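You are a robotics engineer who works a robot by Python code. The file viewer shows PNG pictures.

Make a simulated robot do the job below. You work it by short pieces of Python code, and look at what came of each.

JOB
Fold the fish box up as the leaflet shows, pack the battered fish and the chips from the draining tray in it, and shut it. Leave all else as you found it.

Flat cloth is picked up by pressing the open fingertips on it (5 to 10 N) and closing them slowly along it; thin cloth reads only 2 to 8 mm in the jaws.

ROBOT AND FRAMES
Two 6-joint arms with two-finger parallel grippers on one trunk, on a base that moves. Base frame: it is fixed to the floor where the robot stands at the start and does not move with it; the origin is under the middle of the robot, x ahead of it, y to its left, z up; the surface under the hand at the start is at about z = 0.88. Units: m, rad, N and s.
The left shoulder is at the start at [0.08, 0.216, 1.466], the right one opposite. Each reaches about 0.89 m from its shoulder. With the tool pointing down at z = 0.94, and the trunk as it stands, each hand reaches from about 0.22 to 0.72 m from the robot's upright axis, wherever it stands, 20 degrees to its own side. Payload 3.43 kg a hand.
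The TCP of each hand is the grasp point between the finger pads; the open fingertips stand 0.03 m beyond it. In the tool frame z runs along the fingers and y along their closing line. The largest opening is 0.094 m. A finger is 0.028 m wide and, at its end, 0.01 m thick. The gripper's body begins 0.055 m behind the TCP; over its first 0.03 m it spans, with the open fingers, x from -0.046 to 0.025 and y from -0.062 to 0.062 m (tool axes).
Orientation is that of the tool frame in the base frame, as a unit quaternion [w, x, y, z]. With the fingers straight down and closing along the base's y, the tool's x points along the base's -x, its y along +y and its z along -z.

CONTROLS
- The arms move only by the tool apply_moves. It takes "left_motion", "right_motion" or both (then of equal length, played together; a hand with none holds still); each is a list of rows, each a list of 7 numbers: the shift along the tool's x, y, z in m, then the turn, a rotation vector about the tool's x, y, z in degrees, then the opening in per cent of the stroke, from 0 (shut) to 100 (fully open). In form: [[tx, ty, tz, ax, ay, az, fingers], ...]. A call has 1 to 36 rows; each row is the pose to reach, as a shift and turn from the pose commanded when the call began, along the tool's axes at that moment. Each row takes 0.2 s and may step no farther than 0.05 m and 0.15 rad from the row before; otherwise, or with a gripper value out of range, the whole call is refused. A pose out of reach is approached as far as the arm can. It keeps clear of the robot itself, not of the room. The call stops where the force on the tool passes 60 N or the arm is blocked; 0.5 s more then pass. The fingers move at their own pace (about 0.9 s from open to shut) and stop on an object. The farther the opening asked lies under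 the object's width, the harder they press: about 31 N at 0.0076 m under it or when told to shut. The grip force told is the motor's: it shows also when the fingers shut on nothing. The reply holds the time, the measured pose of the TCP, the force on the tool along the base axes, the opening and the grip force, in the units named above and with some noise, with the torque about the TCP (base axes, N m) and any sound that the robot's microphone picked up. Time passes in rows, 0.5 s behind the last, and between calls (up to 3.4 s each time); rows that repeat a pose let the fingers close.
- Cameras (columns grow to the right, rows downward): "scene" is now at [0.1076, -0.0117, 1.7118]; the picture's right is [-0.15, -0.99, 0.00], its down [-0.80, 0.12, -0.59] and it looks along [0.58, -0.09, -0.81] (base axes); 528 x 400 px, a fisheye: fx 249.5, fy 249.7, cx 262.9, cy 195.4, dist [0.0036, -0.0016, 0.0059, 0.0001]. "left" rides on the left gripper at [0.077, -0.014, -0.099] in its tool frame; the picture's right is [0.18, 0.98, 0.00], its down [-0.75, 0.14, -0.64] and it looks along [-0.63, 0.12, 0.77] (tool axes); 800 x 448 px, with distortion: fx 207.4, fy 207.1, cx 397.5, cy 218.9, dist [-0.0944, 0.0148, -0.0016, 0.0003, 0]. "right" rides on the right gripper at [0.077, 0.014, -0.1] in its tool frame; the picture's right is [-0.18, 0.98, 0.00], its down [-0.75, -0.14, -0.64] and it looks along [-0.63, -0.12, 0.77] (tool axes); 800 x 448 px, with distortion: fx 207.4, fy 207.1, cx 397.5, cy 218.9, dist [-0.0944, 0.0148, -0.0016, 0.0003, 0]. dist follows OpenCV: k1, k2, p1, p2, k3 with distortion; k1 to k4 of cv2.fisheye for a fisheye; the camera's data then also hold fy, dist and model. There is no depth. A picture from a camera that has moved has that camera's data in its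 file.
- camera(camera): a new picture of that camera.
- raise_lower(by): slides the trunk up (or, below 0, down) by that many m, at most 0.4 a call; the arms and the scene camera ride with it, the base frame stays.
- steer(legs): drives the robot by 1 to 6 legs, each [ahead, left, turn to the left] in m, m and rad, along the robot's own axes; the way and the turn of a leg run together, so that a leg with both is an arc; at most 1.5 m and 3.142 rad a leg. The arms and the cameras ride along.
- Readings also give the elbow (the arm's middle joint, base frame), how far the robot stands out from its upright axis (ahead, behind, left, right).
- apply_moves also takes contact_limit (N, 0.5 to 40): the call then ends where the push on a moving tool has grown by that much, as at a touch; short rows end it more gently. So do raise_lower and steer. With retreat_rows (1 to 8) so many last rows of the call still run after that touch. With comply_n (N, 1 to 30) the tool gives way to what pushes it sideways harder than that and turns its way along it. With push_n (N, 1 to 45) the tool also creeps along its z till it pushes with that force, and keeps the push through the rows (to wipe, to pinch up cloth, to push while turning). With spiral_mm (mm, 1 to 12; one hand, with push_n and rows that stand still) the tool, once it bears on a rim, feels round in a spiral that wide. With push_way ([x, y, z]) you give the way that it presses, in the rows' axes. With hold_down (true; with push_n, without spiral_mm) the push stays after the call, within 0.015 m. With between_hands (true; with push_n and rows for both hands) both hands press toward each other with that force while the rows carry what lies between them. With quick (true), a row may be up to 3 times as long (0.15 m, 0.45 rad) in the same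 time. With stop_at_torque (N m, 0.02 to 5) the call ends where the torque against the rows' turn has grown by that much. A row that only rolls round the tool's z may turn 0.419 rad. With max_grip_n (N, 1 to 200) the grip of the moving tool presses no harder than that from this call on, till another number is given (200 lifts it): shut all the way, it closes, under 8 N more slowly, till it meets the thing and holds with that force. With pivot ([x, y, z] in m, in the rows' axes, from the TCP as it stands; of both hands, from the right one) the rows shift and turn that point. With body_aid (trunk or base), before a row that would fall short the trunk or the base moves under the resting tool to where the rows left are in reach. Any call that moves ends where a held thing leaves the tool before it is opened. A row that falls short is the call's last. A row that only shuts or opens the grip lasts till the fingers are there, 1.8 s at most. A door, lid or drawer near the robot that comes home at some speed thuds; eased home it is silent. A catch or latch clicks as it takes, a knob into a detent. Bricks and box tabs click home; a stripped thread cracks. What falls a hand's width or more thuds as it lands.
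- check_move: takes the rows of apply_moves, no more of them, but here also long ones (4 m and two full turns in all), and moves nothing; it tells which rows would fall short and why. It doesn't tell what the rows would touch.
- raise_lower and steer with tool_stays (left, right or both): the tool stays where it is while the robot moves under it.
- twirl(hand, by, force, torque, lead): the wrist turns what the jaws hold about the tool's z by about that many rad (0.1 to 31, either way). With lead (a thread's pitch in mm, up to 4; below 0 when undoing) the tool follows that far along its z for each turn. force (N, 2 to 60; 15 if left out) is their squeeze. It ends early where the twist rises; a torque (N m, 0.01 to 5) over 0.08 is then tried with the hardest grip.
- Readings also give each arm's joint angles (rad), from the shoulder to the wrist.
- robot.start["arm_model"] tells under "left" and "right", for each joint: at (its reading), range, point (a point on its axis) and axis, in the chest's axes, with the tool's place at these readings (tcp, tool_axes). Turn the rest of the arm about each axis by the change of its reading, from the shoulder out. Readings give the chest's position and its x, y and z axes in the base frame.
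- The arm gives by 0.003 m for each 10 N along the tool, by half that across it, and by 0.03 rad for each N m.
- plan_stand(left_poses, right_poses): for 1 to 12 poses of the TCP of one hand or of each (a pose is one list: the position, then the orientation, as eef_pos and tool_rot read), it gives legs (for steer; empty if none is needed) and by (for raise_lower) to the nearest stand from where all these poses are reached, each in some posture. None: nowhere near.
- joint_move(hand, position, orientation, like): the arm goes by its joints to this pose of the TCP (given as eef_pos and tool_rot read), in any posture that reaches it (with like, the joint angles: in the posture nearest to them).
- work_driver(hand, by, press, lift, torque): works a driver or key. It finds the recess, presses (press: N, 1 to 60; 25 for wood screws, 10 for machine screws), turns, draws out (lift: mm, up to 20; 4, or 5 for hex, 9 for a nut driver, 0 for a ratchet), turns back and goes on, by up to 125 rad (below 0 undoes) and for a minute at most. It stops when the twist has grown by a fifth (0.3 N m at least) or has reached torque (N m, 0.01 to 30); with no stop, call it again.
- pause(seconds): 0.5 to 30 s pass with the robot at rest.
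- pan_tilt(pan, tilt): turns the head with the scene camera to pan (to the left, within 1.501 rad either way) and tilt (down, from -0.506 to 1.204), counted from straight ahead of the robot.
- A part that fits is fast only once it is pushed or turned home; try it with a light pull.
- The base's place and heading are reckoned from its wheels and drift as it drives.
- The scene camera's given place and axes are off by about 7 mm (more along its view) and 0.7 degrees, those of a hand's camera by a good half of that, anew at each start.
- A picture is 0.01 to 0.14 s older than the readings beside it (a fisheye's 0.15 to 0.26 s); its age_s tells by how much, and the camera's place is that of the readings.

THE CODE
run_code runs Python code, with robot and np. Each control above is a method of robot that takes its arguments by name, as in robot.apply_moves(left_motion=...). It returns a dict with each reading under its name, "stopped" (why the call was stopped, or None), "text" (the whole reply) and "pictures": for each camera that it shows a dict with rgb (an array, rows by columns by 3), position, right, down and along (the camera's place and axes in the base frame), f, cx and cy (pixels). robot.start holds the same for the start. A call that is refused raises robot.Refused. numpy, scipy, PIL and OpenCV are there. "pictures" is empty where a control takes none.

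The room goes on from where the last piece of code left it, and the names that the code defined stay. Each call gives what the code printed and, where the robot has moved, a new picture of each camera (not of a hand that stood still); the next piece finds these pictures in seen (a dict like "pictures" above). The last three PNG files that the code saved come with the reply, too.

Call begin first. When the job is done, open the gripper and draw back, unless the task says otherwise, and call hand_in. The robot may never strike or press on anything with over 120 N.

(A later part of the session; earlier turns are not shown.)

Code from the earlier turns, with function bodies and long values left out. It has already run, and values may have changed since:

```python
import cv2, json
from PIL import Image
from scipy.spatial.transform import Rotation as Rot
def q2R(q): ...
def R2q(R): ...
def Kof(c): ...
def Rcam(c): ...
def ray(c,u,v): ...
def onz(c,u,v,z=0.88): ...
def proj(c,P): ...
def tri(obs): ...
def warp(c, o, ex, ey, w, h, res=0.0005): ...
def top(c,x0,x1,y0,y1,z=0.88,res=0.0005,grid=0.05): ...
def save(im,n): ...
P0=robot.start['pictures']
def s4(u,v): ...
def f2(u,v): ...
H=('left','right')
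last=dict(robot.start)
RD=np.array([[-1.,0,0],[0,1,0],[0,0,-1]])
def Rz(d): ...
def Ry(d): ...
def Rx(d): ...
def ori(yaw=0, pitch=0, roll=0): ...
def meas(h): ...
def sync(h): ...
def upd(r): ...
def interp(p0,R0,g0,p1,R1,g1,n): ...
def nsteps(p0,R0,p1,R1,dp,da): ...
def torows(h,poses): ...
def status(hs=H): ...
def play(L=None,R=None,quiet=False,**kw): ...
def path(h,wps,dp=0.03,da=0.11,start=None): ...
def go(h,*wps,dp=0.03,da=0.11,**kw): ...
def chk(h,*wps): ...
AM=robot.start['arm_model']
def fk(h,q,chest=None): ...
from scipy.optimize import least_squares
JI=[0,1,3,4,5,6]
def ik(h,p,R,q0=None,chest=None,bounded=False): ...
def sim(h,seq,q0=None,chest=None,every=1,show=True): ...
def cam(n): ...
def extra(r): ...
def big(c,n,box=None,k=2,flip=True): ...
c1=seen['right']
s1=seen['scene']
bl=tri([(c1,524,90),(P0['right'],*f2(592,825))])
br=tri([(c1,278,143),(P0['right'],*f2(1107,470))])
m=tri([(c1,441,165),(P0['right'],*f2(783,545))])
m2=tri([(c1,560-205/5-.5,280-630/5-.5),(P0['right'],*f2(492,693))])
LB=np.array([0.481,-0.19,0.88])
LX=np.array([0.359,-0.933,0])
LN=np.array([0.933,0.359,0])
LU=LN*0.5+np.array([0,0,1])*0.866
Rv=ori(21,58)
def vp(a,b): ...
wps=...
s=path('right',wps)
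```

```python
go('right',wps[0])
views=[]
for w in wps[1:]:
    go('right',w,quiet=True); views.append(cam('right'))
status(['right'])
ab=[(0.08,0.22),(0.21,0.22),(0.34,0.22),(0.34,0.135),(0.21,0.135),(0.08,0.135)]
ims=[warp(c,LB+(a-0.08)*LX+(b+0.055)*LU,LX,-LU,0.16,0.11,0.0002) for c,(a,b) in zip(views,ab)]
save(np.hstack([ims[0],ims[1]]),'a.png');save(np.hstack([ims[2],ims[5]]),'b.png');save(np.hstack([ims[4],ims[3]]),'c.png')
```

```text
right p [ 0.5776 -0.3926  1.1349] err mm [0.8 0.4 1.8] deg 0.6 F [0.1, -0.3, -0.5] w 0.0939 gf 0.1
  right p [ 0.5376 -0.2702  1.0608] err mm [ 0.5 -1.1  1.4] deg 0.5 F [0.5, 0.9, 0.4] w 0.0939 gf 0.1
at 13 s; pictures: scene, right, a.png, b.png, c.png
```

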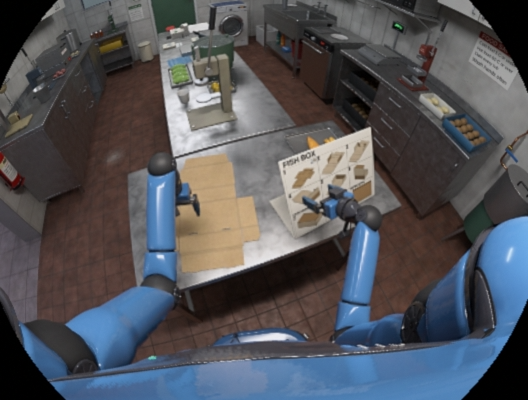

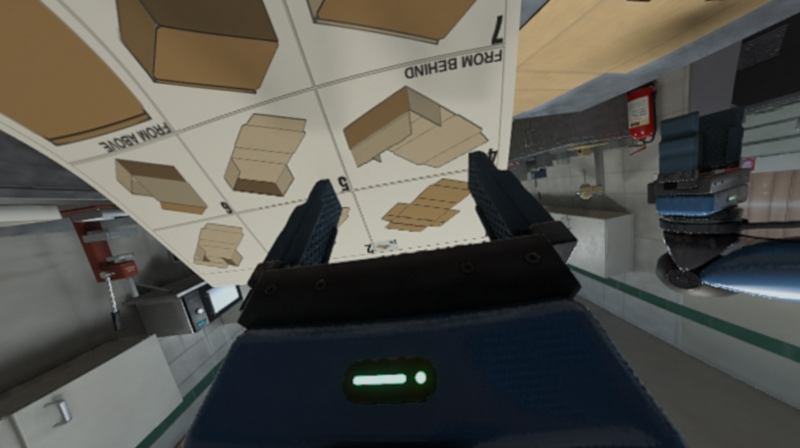

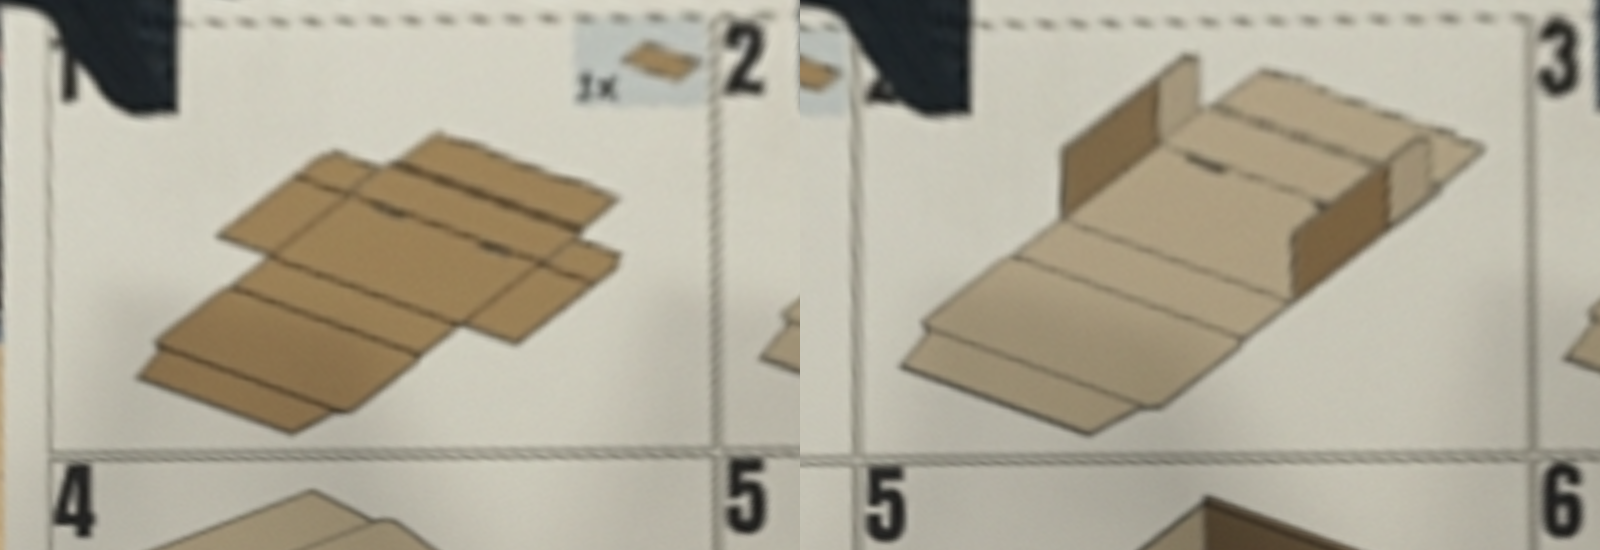

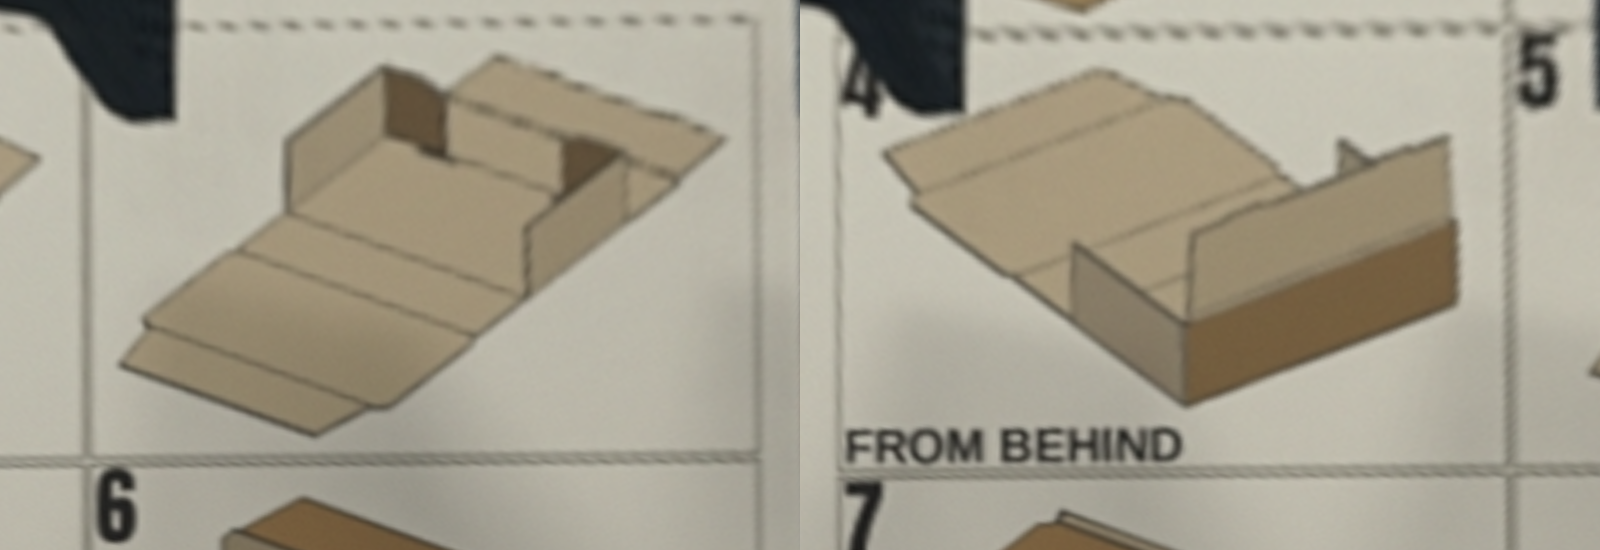

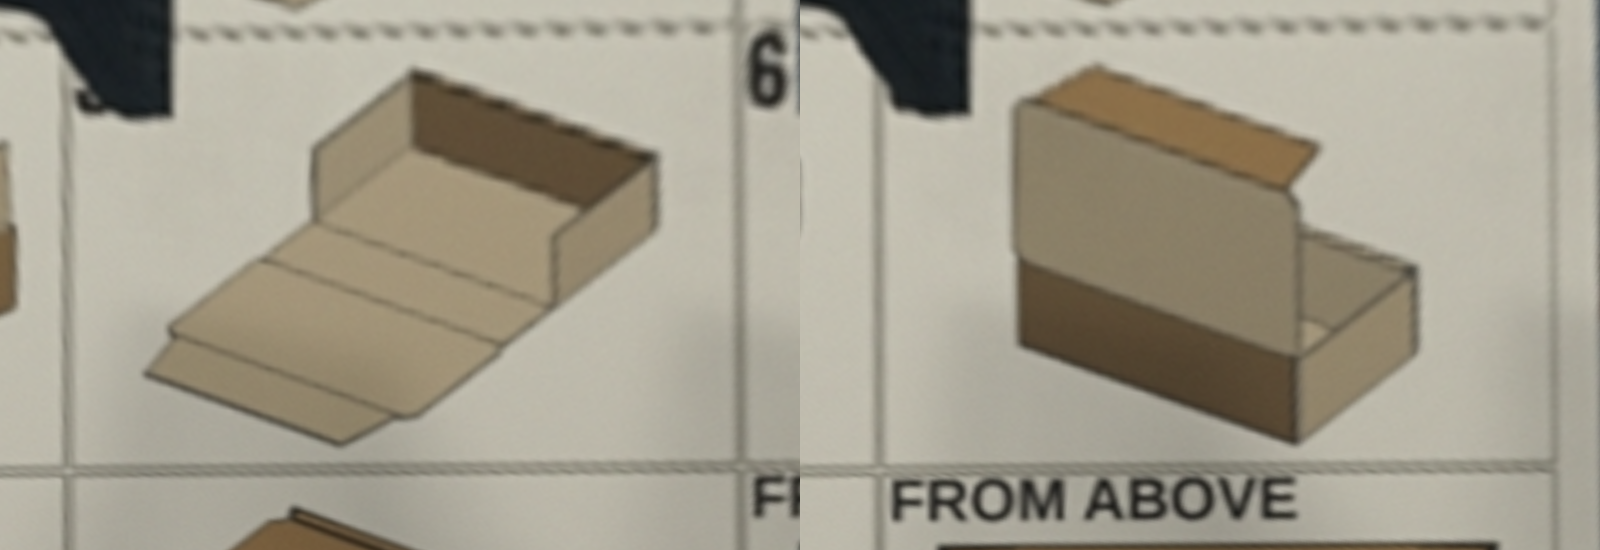

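```python
ab2=[(0.08,0.05),(0.21,0.05),(0.34,0.05)]
v2=[]
for a,b in ab2:
    go('right',(vp(a,b+0.03),Rv),quiet=True); v2.append(cam('right'))
ims=[warp(c,LB+(a-0.08)*LX+(b+0.055)*LU,LX,-LU,0.16,0.11,0.00014) for c,(a,b) in zip(v2,ab2)]
save(ims[0],'a.png');save(ims[1],'b.png');save(ims[2],'c.png')
go('right',(vp(0.34,0.135)-0.06*LN,Rv))
```

```text
right p [ 0.5757 -0.5343  1.0616] err mm [ 1.2 -1.1  2.2] deg 0.5 F [-0.2, -0.4, 0.4] w 0.0939 gf 0.0
at 19 s; pictures: scene, right, a.png, b.png, c.png
```

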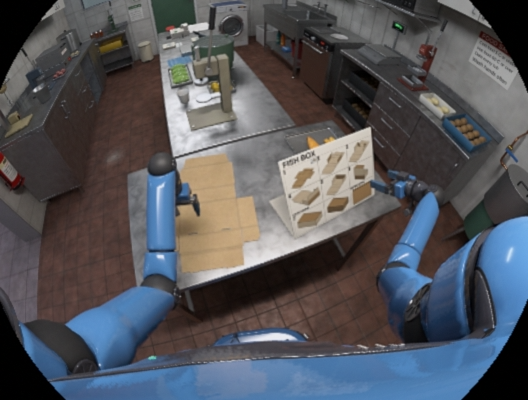

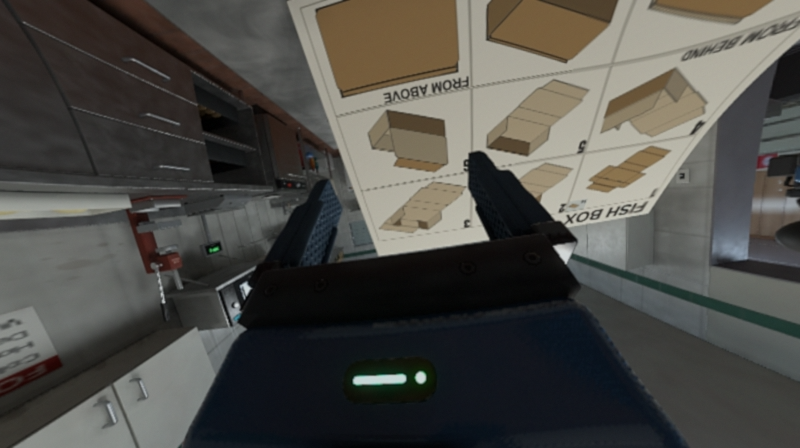

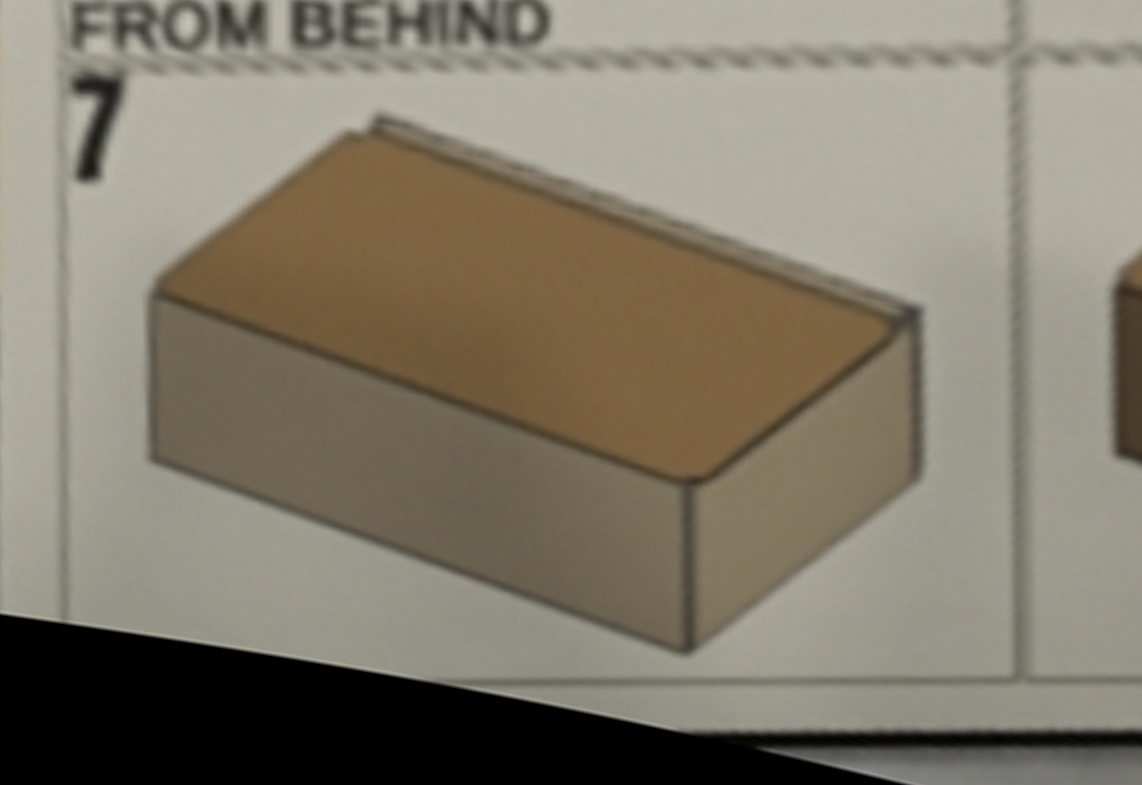

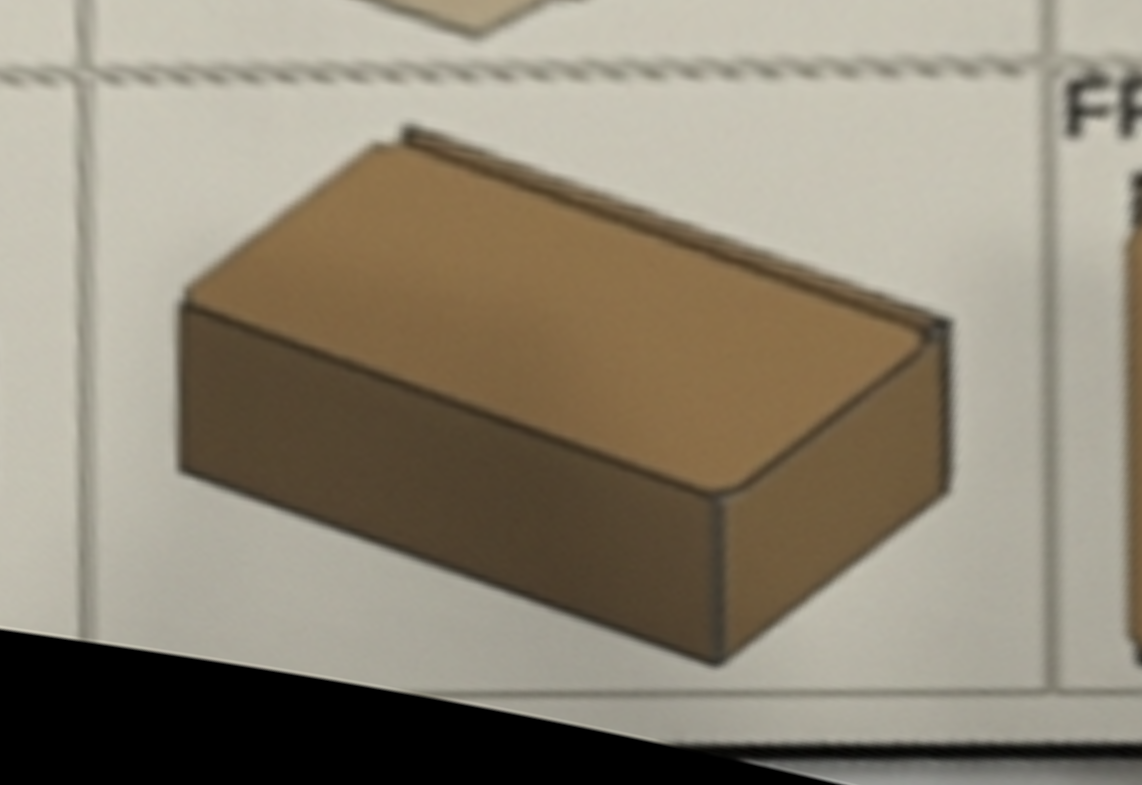

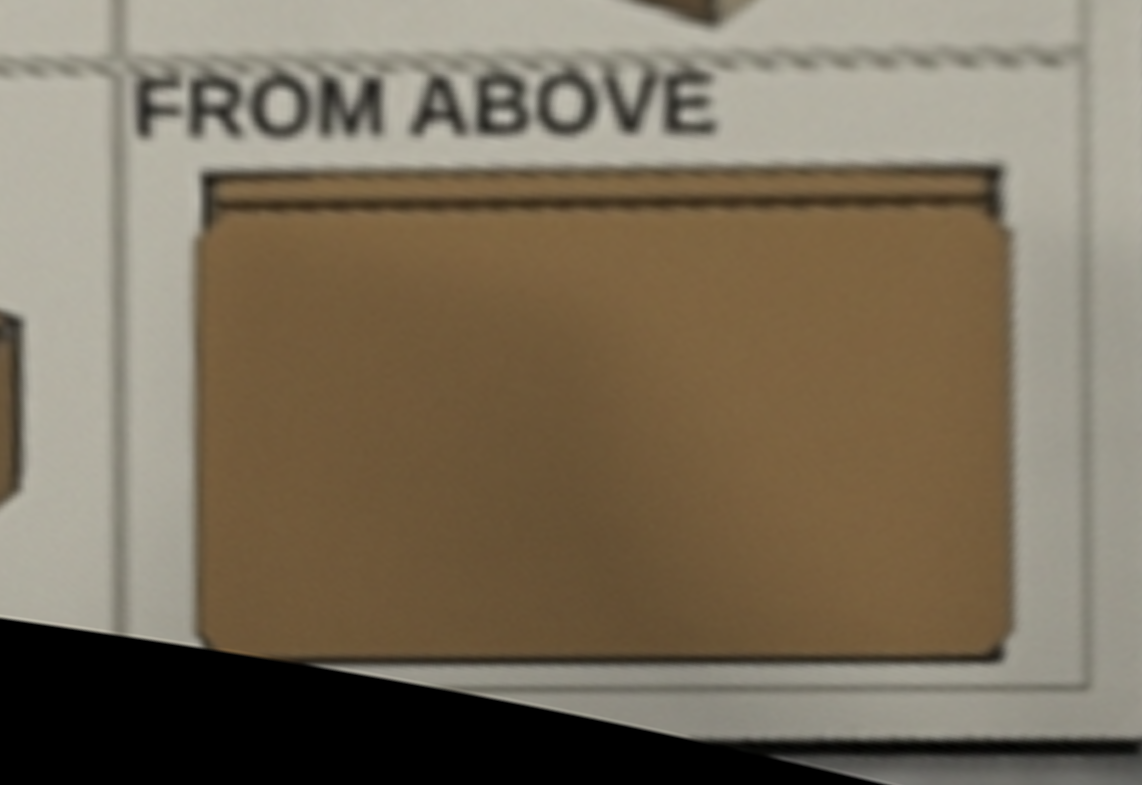

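```python
lv=[]
for w in [([0.52,0.12,1.03],ori(0,6)),([0.46,0.12,1.0],ori(0,6)),([0.62,0.12,1.03],ori(0,0)),([0.76,0.13,1.04],ori(0,8))]:
    s=path('left',[w]); sim('left',s); play(L=s); lv.append(cam('left'))
save(top(lv[1],0.33,0.65,-0.12,0.40,z=0.882,res=0.0004),'a.png')
save(top(lv[2],0.48,0.8,-0.12,0.40,z=0.882,res=0.0004),'b.png')
save(top(lv[3],0.65,1.02,-0.12,0.40,z=0.882,res=0.0004),'c.png')
```

```text
left rows 3 worst margin,row,joint (0.019, 0, 5) err 0.0000 jump 0.06 q end [-0.22  0.26  0.    1.77 -0.02 -1.93  0.21]
  left p [0.5202 0.1211 1.029 ] err mm [ 0.2  1.1 -1. ] deg 0.2 F [0.1, -0.3, -0.1] w 0.0939 gf 0.1
left rows 3 worst margin,row,joint (0.083, 0, 5) err 0.0000 jump 0.06 q end [-0.26  0.08  0.    1.91 -0.03 -1.89  0.25]
  left p [0.4606 0.1186 0.9983] err mm [ 0.6 -1.4 -1.7] deg 0.2 F [0.6, -0.9, -0.4] w 0.0939 gf 0.0
left rows 6 worst margin,row,joint (0.097, 1, 5) err 0.0000 jump 0.14 q end [-0.18  0.59  0.    1.25  0.   -1.84  0.18]
  left p [0.6207 0.1195 1.0301] err mm [ 0.7 -0.5  0.1] deg 0.2 F [0.2, 0.3, 0.0] w 0.0939 gf 0.0
left rows 5 worst margin,row,joint (0.183, 4, 3) err 0.0076 jump 0.34 q end [-0.13  1.14  0.    0.22 -0.02 -1.19  0.14]
  > left hand out of reach, approached as far as the arm can: row 5 (row 5: the arm is stretched; short by 0.012 m and 0.0 rad)
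  left p [0.7497 0.1287 1.0402] err mm [0. 0. 0.] deg 0.0 F [0.2, -0.6, 0.5] w 0.0939 gf 0.1
at 25 s; pictures: scene, left, a.png, b.png, c.png
```

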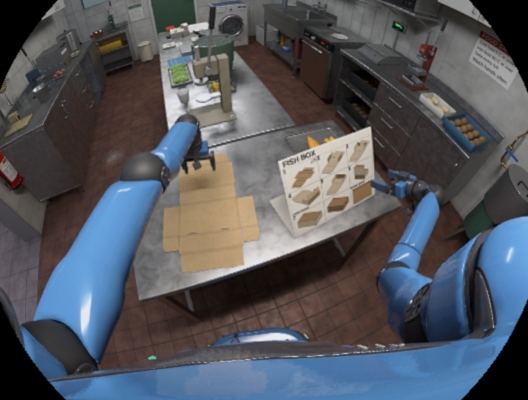

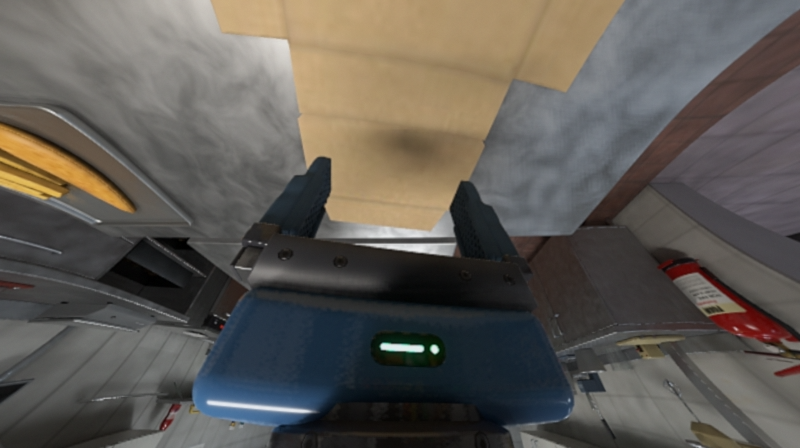

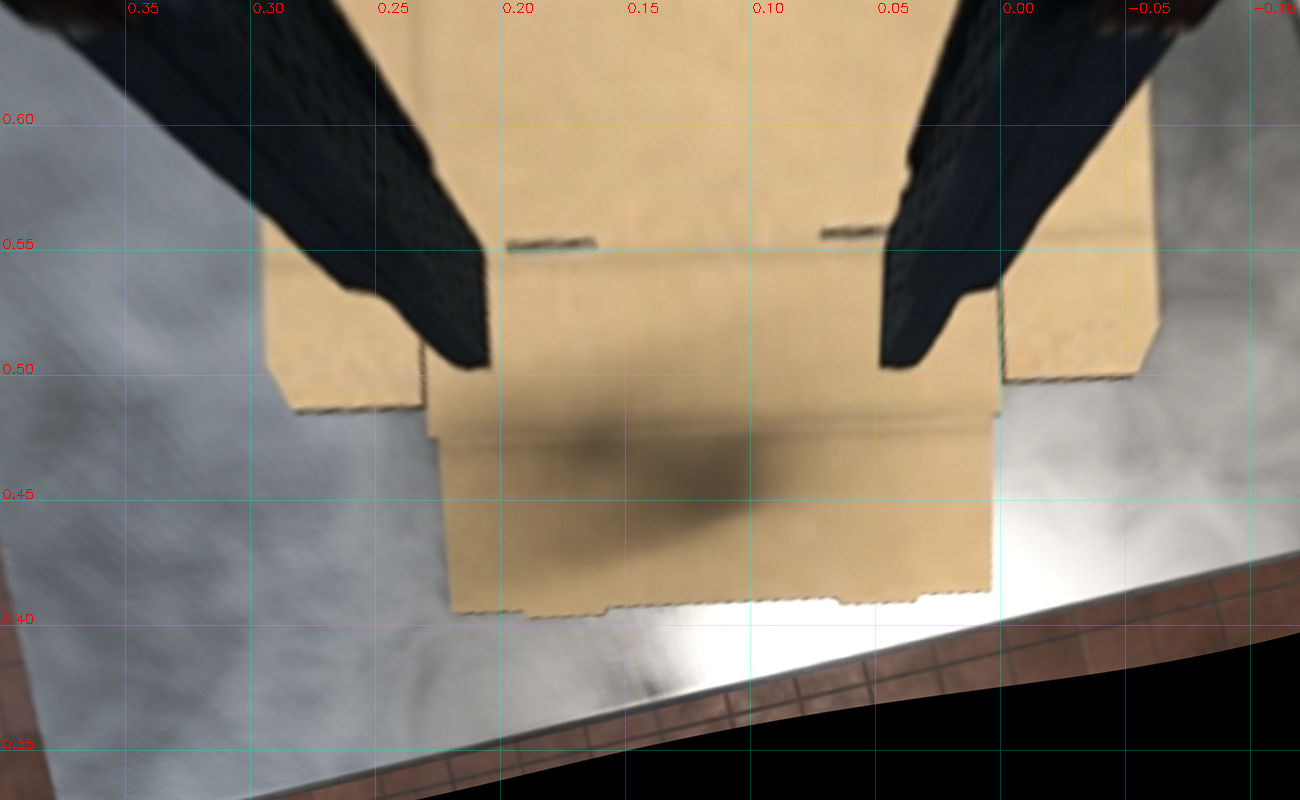

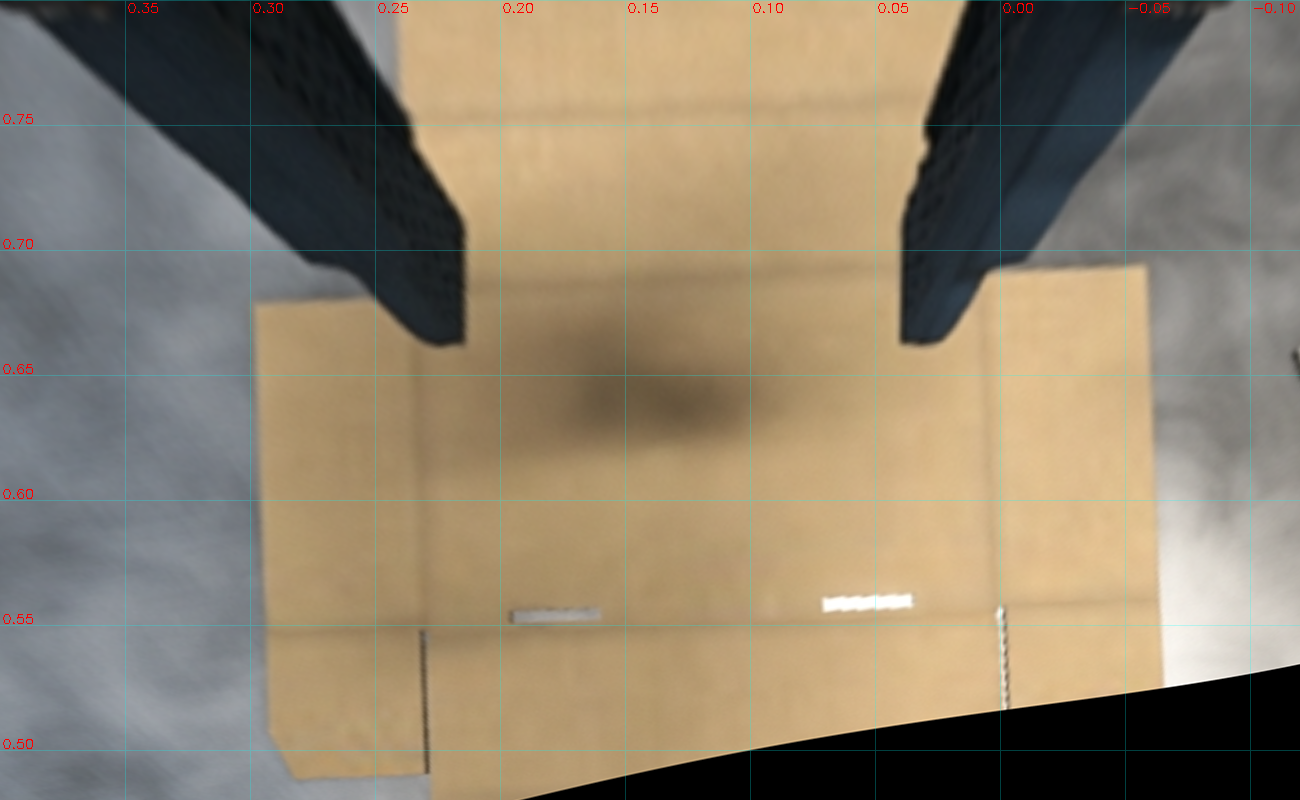

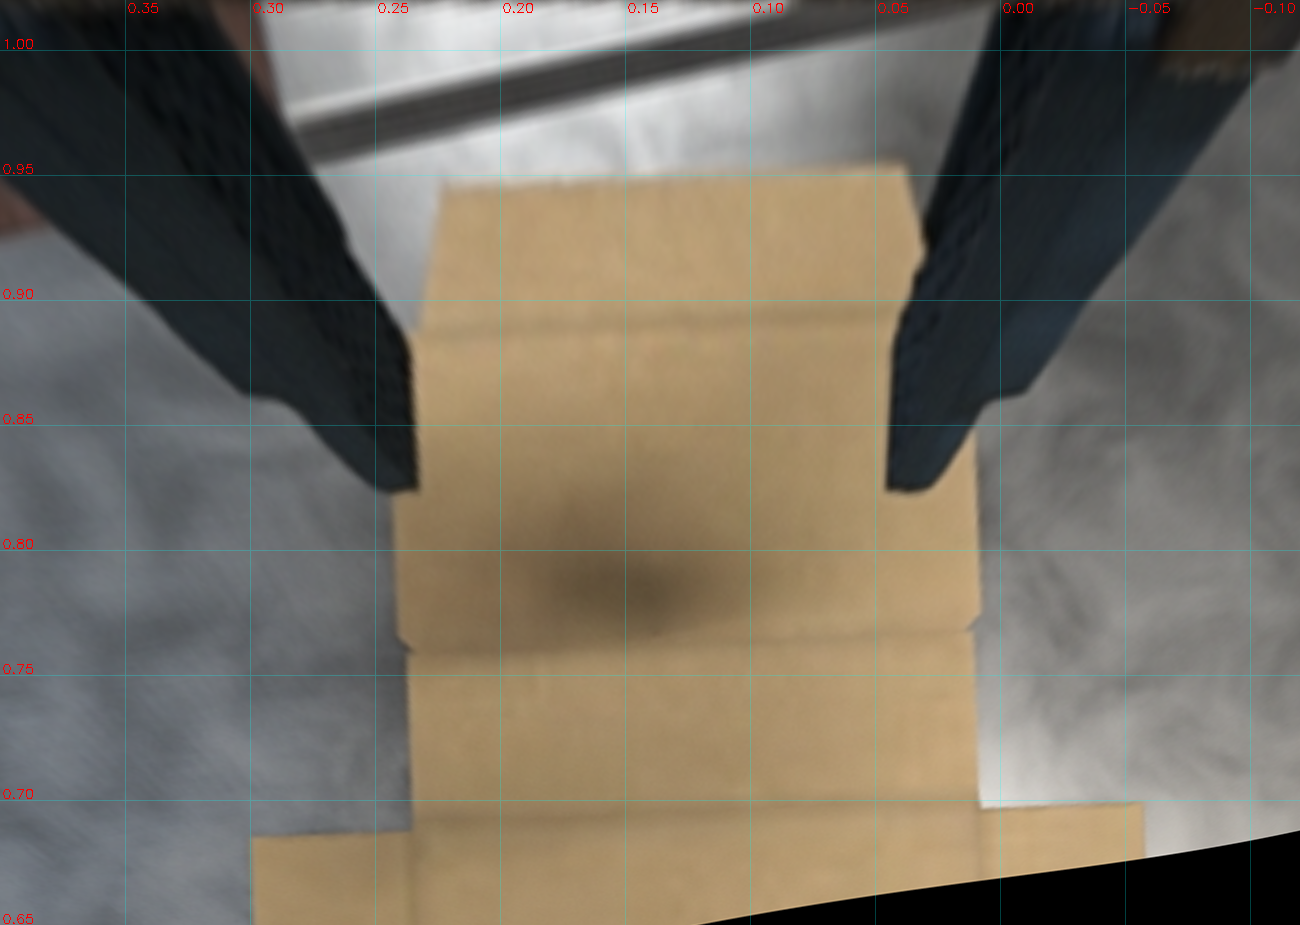

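```python
sR=path('right',[([0.42,-0.48,1.06],ori(15,50)),([0.38,-0.30,1.04],ori(10,35)),([0.38,-0.15,1.02],ori(5,25))])
sL=path('left',[([0.62,0.15,1.03],ori(0,5)),([0.45,0.2,1.02],ori(0,15))])
sim('right',sR);sim('left',sL)
play(L=sL,R=sR)
c=cam('right'); big(c,'a.png')
sc=cam('scene'); big(sc,'b.png',(100,200,420,400),4,False)
print(last['stands out'])
```

```text
right rows 19 worst margin,row,joint (0.194, 15, 3) err 0.0000 jump 0.14 q end [-0.27 -0.34  0.    2.32 -0.08 -1.55  0.16]
left rows 11 worst margin,row,joint (-1.706, 10, 3) err 0.0000 jump 1.76 q end [-0.05  1.66  0.   -1.67 -3.09 -0.28  3.14]
  > right hand out of reach, approached as far as the arm can: row 11 (row 11: the arm would meet the robot's body; short by 0.004 m and 0.0 rad)
  left p [0.4492 0.1999 1.0201] err mm [0. 0. 0.] deg 0.0 F [1.2, -0.2, 1.0] w 0.0939 gf 0.0
  right p [ 0.3931 -0.3567  1.0489] err mm [0. 0. 0.] deg 0.0 F [0.1, -0.1, -0.1] w 0.0939 gf 0.1
[0.479, 0.332, 0.307, 0.441]
at 28 s; pictures: scene, right, left, a.png, b.png
```

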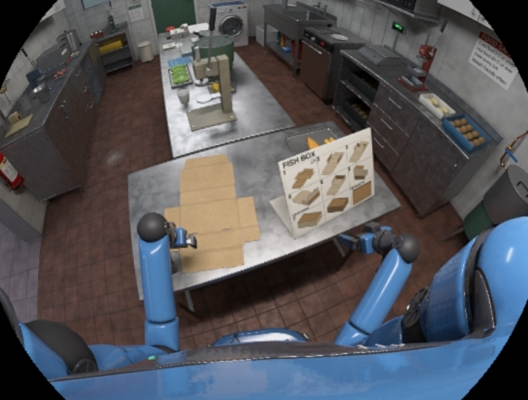

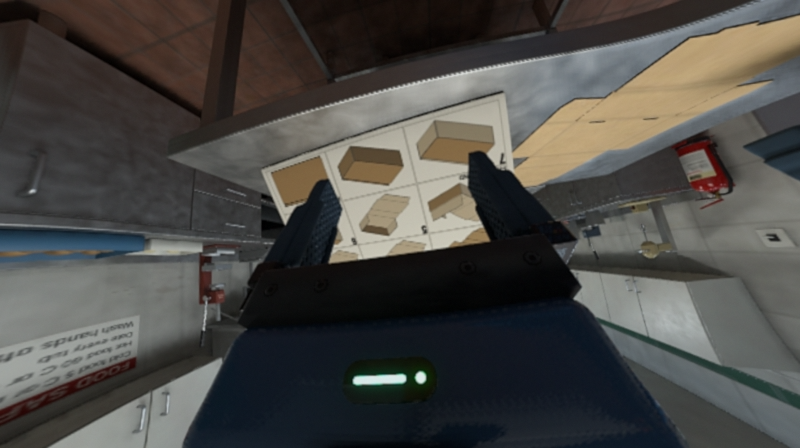

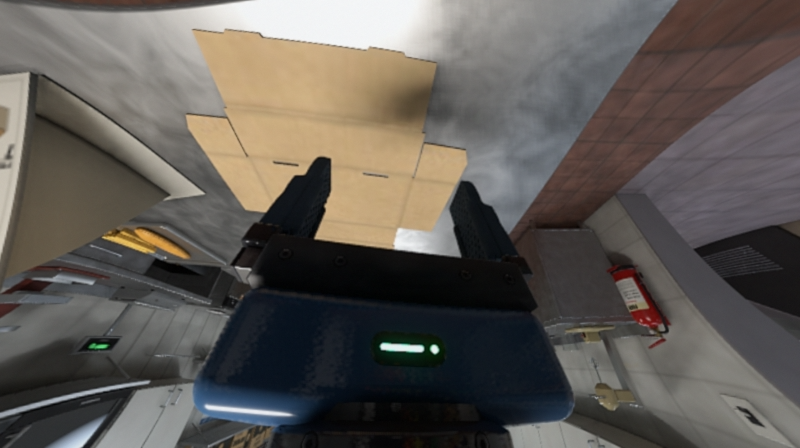

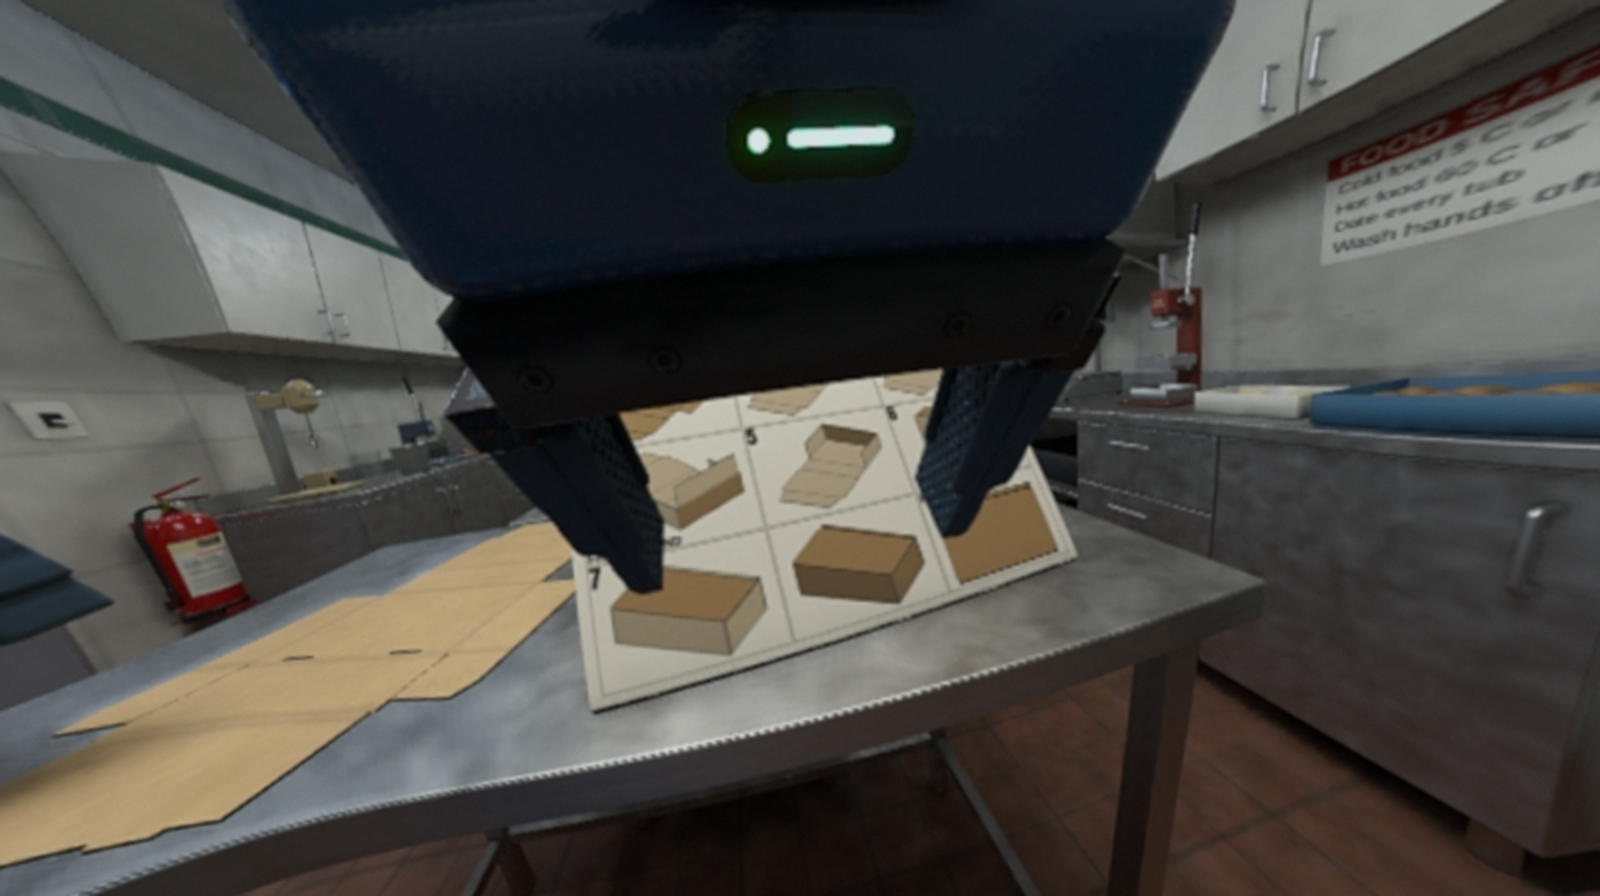

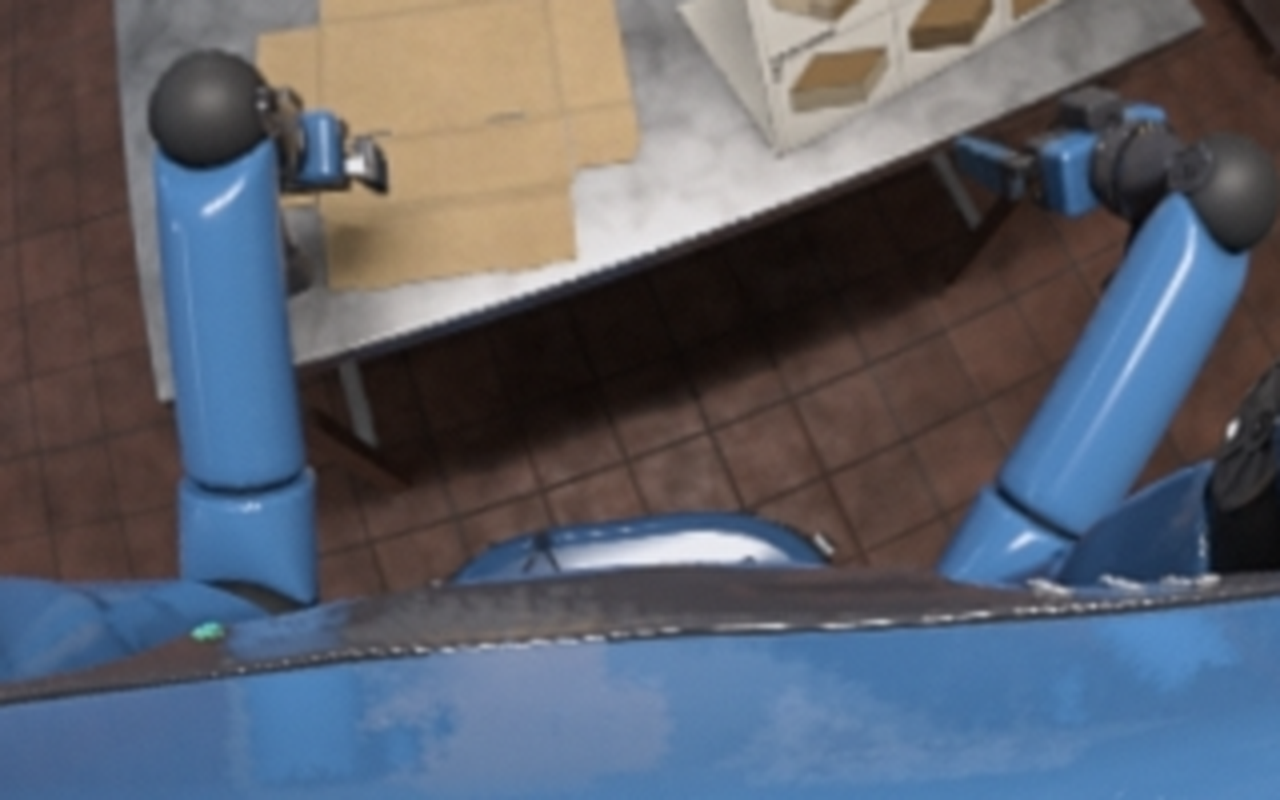

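```python
print(onz(sc,200,320,0),onz(sc,335,270,0),onz(sc,265,329,0.3),onz(sc,141,300,0.88))
def steer(legs,**kw):
    r=robot.steer(legs=legs,**kw); upd(r)
    for h in H: sync(h)
    print(extra(r),r['stopped'],last['robot x, y, heading'],last['stands out']); status(); return r
def trunk(by,**kw):
    r=robot.raise_lower(by=by,**kw); upd(r)
    for h in H: sync(h)
    print(extra(r),r['stopped'],last['chest position']); status(); return r
steer([[0.0,0.15,0.0],[0.04,0,0.0]])
def ik(h,p,R,q0=None,chest=None):
    q0=np.array(last[h+'_joint angles'] if q0 is None else q0,float)
    def f(x):
        q=np.zeros(7);q[JI]=x; pp,RR,_=fk(h,q,chest)
        return np.r_[pp-p,0.2*Rot.from_matrix(RR.T@R).as_rotvec()]
    lo=np.full(6,-7.);hi=np.full(6,7.);lo[2]=0.03
    x0=np.clip(q0[JI],lo+1e-3,hi-1e-3)
    s=least_squares(f,x0,bounds=(lo,hi),xtol=1e-6,ftol=1e-6)
    q=np.zeros(7);q[JI]=s.x
    rg=np.array(AM[h]['range']); mar=np.minimum(q-rg[:,0],rg[:,1]-q); mar[2]=9
    return q,float(np.linalg.norm(s.fun)),mar
cp=np.array(last['chest position'])
for dz in (0,-0.05,-0.1):
    print('dz',dz)
    for x in (0.38,0.45,0.55,0.62,0.69,0.75):
        o=[]
        for z in (0.91,0.98,1.04):
            q,e,m=ik('left',np.array([x,0.15,z]),RD,[0,0.4,0,1.6,0,-2,0],(cp+[0,0,dz],np.eye(3)))
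            o.append('q2 %.2f el %.2f wr %.2f e%.3f'%(q[1],q[3],q[5],e))
        print(x,' | '.join(o))
```

```text
[0.3782 0.3771 0.    ] [ 0.5964 -0.6198  0.    ] [ 0.2404 -0.0434  0.3   ] [0.32   0.3935 0.88  ]
 None [0.039, 0.1499, -0.002] [0.481, 0.372, 0.324, 0.44]
  left p [0.4937 0.3511 1.0195] err mm [0. 0. 0.] deg 0.0 F [0.1, 0.4, -0.4] w 0.0939 gf 0.1
  right p [ 0.4357 -0.2068  1.0479] err mm [0. 0. 0.] deg 0.0 F [-0.1, 0.6, -0.3] w 0.0939 gf 0.1
dz 0
0.38 q2 -0.06 el 1.78 wr -1.72 e0.000 | q2 -0.03 el 1.97 wr -1.94 e0.000 | q2 0.03 el 2.11 wr -2.14 e0.000
0.45 q2 0.10 el 1.61 wr -1.70 e0.000 | q2 0.12 el 1.80 wr -1.92 e0.000 | q2 0.17 el 1.93 wr -2.10 e0.000
0.55 q2 0.35 el 1.26 wr -1.61 e0.000 | q2 0.36 el 1.47 wr -1.83 e0.000 | q2 0.39 el 1.60 wr -2.00 e0.000
0.62 q2 0.58 el 0.89 wr -1.47 e0.000 | q2 0.55 el 1.16 wr -1.71 e0.000 | q2 0.57 el 1.31 wr -1.88 e0.000
0.69 q2 0.94 el 0.22 wr -1.11 e0.013 | q2 0.83 el 0.64 wr -1.48 e0.000 | q2 0.80 el 0.89 wr -1.70 e0.000
0.75 q2 0.96 el 0.22 wr -1.02 e0.050 | q2 1.05 el 0.22 wr -1.18 e0.027 | q2 1.14 el 0.22 wr -1.32 e0.011
dz -0.05
0.38 q2 -0.04 el 1.92 wr -1.88 e0.000 | q2 0.02 el 2.09 wr -2.10 e0.000 | q2 0.10 el 2.20 wr -2.30 e0.000
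0.45 q2 0.11 el 1.75 wr -1.86 e0.000 | q2 0.16 el 1.91 wr -2.07 e0.000 | q2 0.24 el 2.01 wr -2.25 e0.000
0.55 q2 0.35 el 1.42 wr -1.77 e0.000 | q2 0.39 el 1.58 wr -1.97 e0.000 | q2 0.45 el 1.69 wr -2.13 e0.000
0.62 q2 0.55 el 1.09 wr -1.64 e0.000 | q2 0.57 el 1.29 wr -1.85 e0.000 | q2 0.61 el 1.40 wr -2.01 e0.000
0.69 q2 0.87 el 0.50 wr -1.37 e0.000 | q2 0.80 el 0.86 wr -1.66 e0.000 | q2 0.82 el 1.02 wr -1.84 e0.000
0.75 q2 1.03 el 0.22 wr -1.14 e0.033 | q2 1.13 el 0.22 wr -1.30 e0.013 | q2 1.21 el 0.22 wr -1.43 e0.000
dz -0.1
0.38 q2 -0.01 el 2.04 wr -2.04 e0.000 | q2 0.09 el 2.18 wr -2.27 e0.000 | q2 0.20 el 2.27 wr -2.47 e0.000
0.45 q2 0.14 el 1.87 wr -2.01 e0.000 | q2 0.22 el 2.00 wr -2.22 e0.000 | q2 0.32 el 2.08 wr -2.40 e0.000
0.55 q2 0.37 el 1.54 wr -1.91 e0.000 | q2 0.43 el 1.67 wr -2.11 e0.000 | q2 0.51 el 1.75 wr -2.27 e0.000
0.62 q2 0.56 el 1.24 wr -1.80 e0.000 | q2 0.60 el 1.39 wr -1.99 e0.000 | q2 0.67 el 1.47 wr -2.14 e0.000
0.69 q2 0.81 el 0.79 wr -1.60 e0.000 | q2 0.81 el 1.00 wr -1.81 e0.000 | q2 0.86 el 1.10 wr -1.96 e0.000
0.75 q2 1.10 el 0.22 wr -1.25 e0.018 | q2 1.20 el 0.22 wr -1.41 e0.002 | q2 1.12 el 0.57 wr -1.69 e0.000
at 31 s; pictures: scene, right, left
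```

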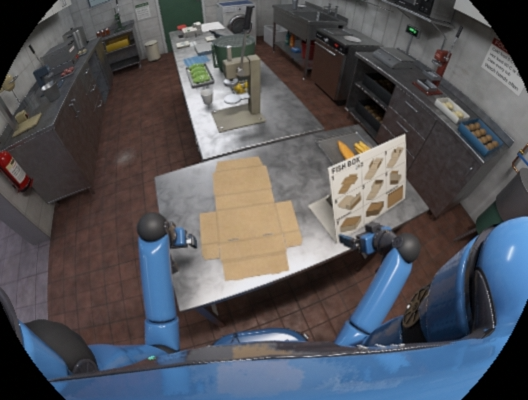

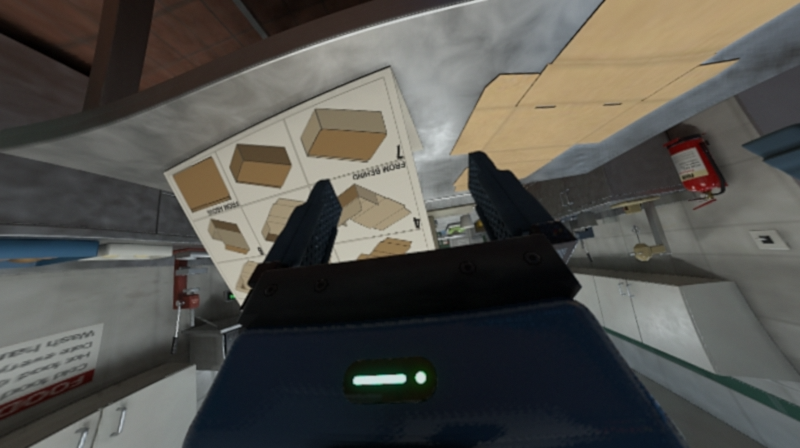

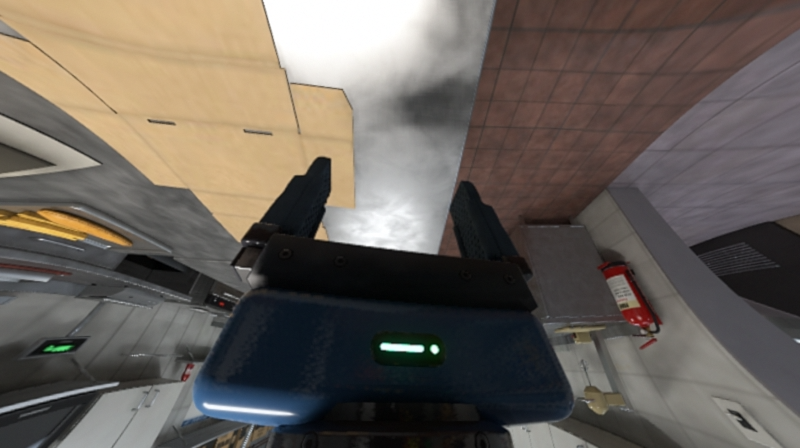

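```python
def shot(h,n=0):
    if n: upd(robot.pause(seconds=n))
    r=robot.camera(camera=h); upd(r); c=dict(r['pictures'][h]); c['hand']=h
    return c
def safe(h,wps,dp=0.03,da=0.11,minmar=0.0,**kw):
    s=path(h,wps,dp,da); q=None
    for i,(p,R,g) in enumerate(s):
        q,e,m=ik(h,p,R,q)
        if e>0.002 or m.min()<minmar: raise Exception('unreachable %s row %d p %s e %.3f mar %s'%(h,i,p,e,np.round(m,2)))
    return play(**{'L' if h=='left' else 'R':s},**kw)
CV=[]
for w in [([0.50,0.26,0.98],ori(0,8)),([0.56,0.22,0.99],ori(-45,5)),([0.58,0.25,0.99],ori(-90,5)),([0.60,0.10,1.0],ori(-90,0)),([0.62,0.2,1.0],ori(-130,0)),([0.52,0.12,0.99],ori(0,5)),([0.55,0.12,0.99],ori(50,0))]:
    safe('left',[w],quiet=True); CV.append(shot('left',0.5))
safe('left',[([0.5,0.36,1.0],ori(0,8))])
print(CV[0].keys())
```

```text
left p [0.4979 0.3595 1.0006] err mm [-2.1 -0.5  0.6] deg 0.2 F [0.1, -0.8, 0.1] w 0.0939 gf 0.1
dict_keys(['position', 'right', 'down', 'along', 'f', 'cx', 'cy', 'fy', 'dist', 'model', 'age_s', 'rgb', 'hand'])
at 52 s; pictures: scene, right, left
```

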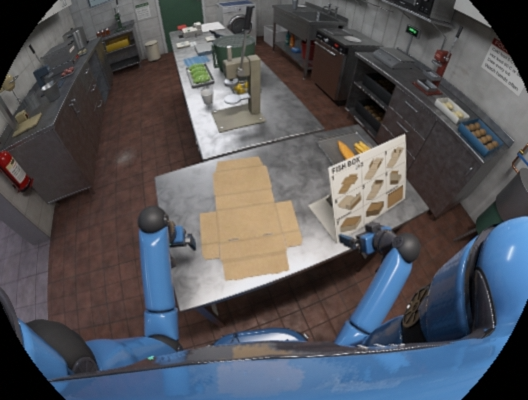

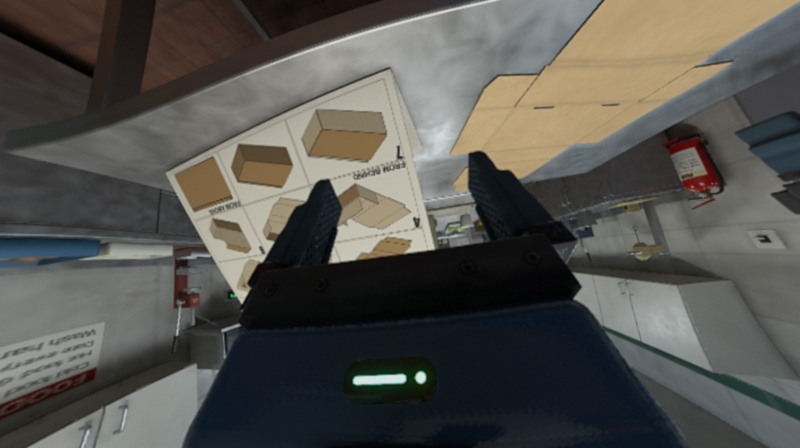

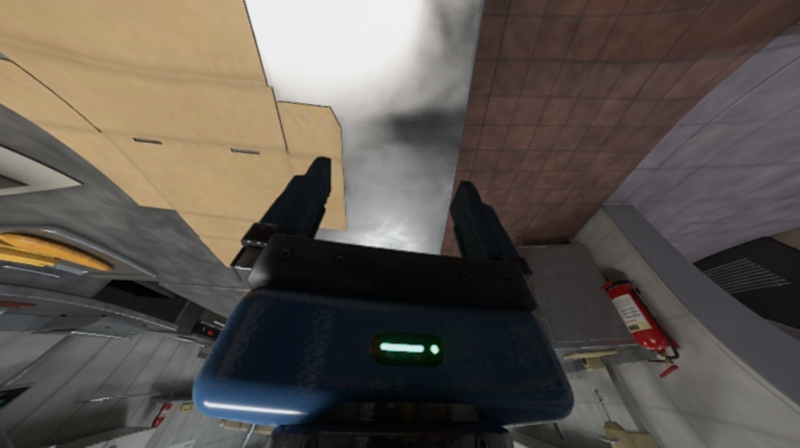

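```python
safe('right',[([0.44,-0.10,1.02],ori(10,25))])
for w in [([0.48,-0.02,0.98],ori(0,8)),([0.52,0.12,0.99],ori(0,5)),([0.55,0.05,0.99],ori(45,5)),([0.58,0.04,0.99],ori(90,5)),([0.59,0.14,1.0],ori(90,0)),([0.60,0.08,1.0],ori(130,0)),([0.55,0.12,0.99],ori(-50,0))]:
    safe('right',[w],quiet=True); CV.append(shot('right',0.5))
safe('right',[([0.5,0.0,1.0],ori(0,8))])
save(np.vstack([np.hstack([cv2.resize(c['rgb'],(400,224)) for c in (CV+CV[:2])[i*4:i*4+4]]) for i in range(4)]),'a.png')
```

```text
> right hand out of reach, approached as far as the arm can: row 1 (row 1: the arm would meet the robot's body; short by 0.023 m and 0.052 rad)
  right p [ 0.4333 -0.2008  1.0462] err mm [0. 0. 0.] deg 0.0 F [0.1, 0.1, -0.8] w 0.0939 gf 0.1
Traceback (most recent call last):
  File "code15", line 4, in <module>
    safe('right',[w],quiet=True); CV.append(shot('right',0.5))
    ~~~~^^^^^^^^^^^^^^^^^^^^^^^^
  File "code14", line 10, in safe
    if e>0.002 or m.min()<minmar: raise Exception('unreachable %s row %d p %s e %.3f mar %s'%(h,i,p,e,np.round(m,2)))
                                  ^^^^^^^^^^^^^^^^^^^^^^^^^^^^^^^^^^^^^^^^^^^^^^^^^^^^^^^^^^^^^^^^^^^^^^^^^^^^^^^^^^^
Exception: unreachable right row 9 p [0.5828 0.0938 0.9966] e 0.000 mar [ 1.53  1.55  9.    1.11  2.86  0.15 -0.02]
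at 67 s; pictures: scene, right
```

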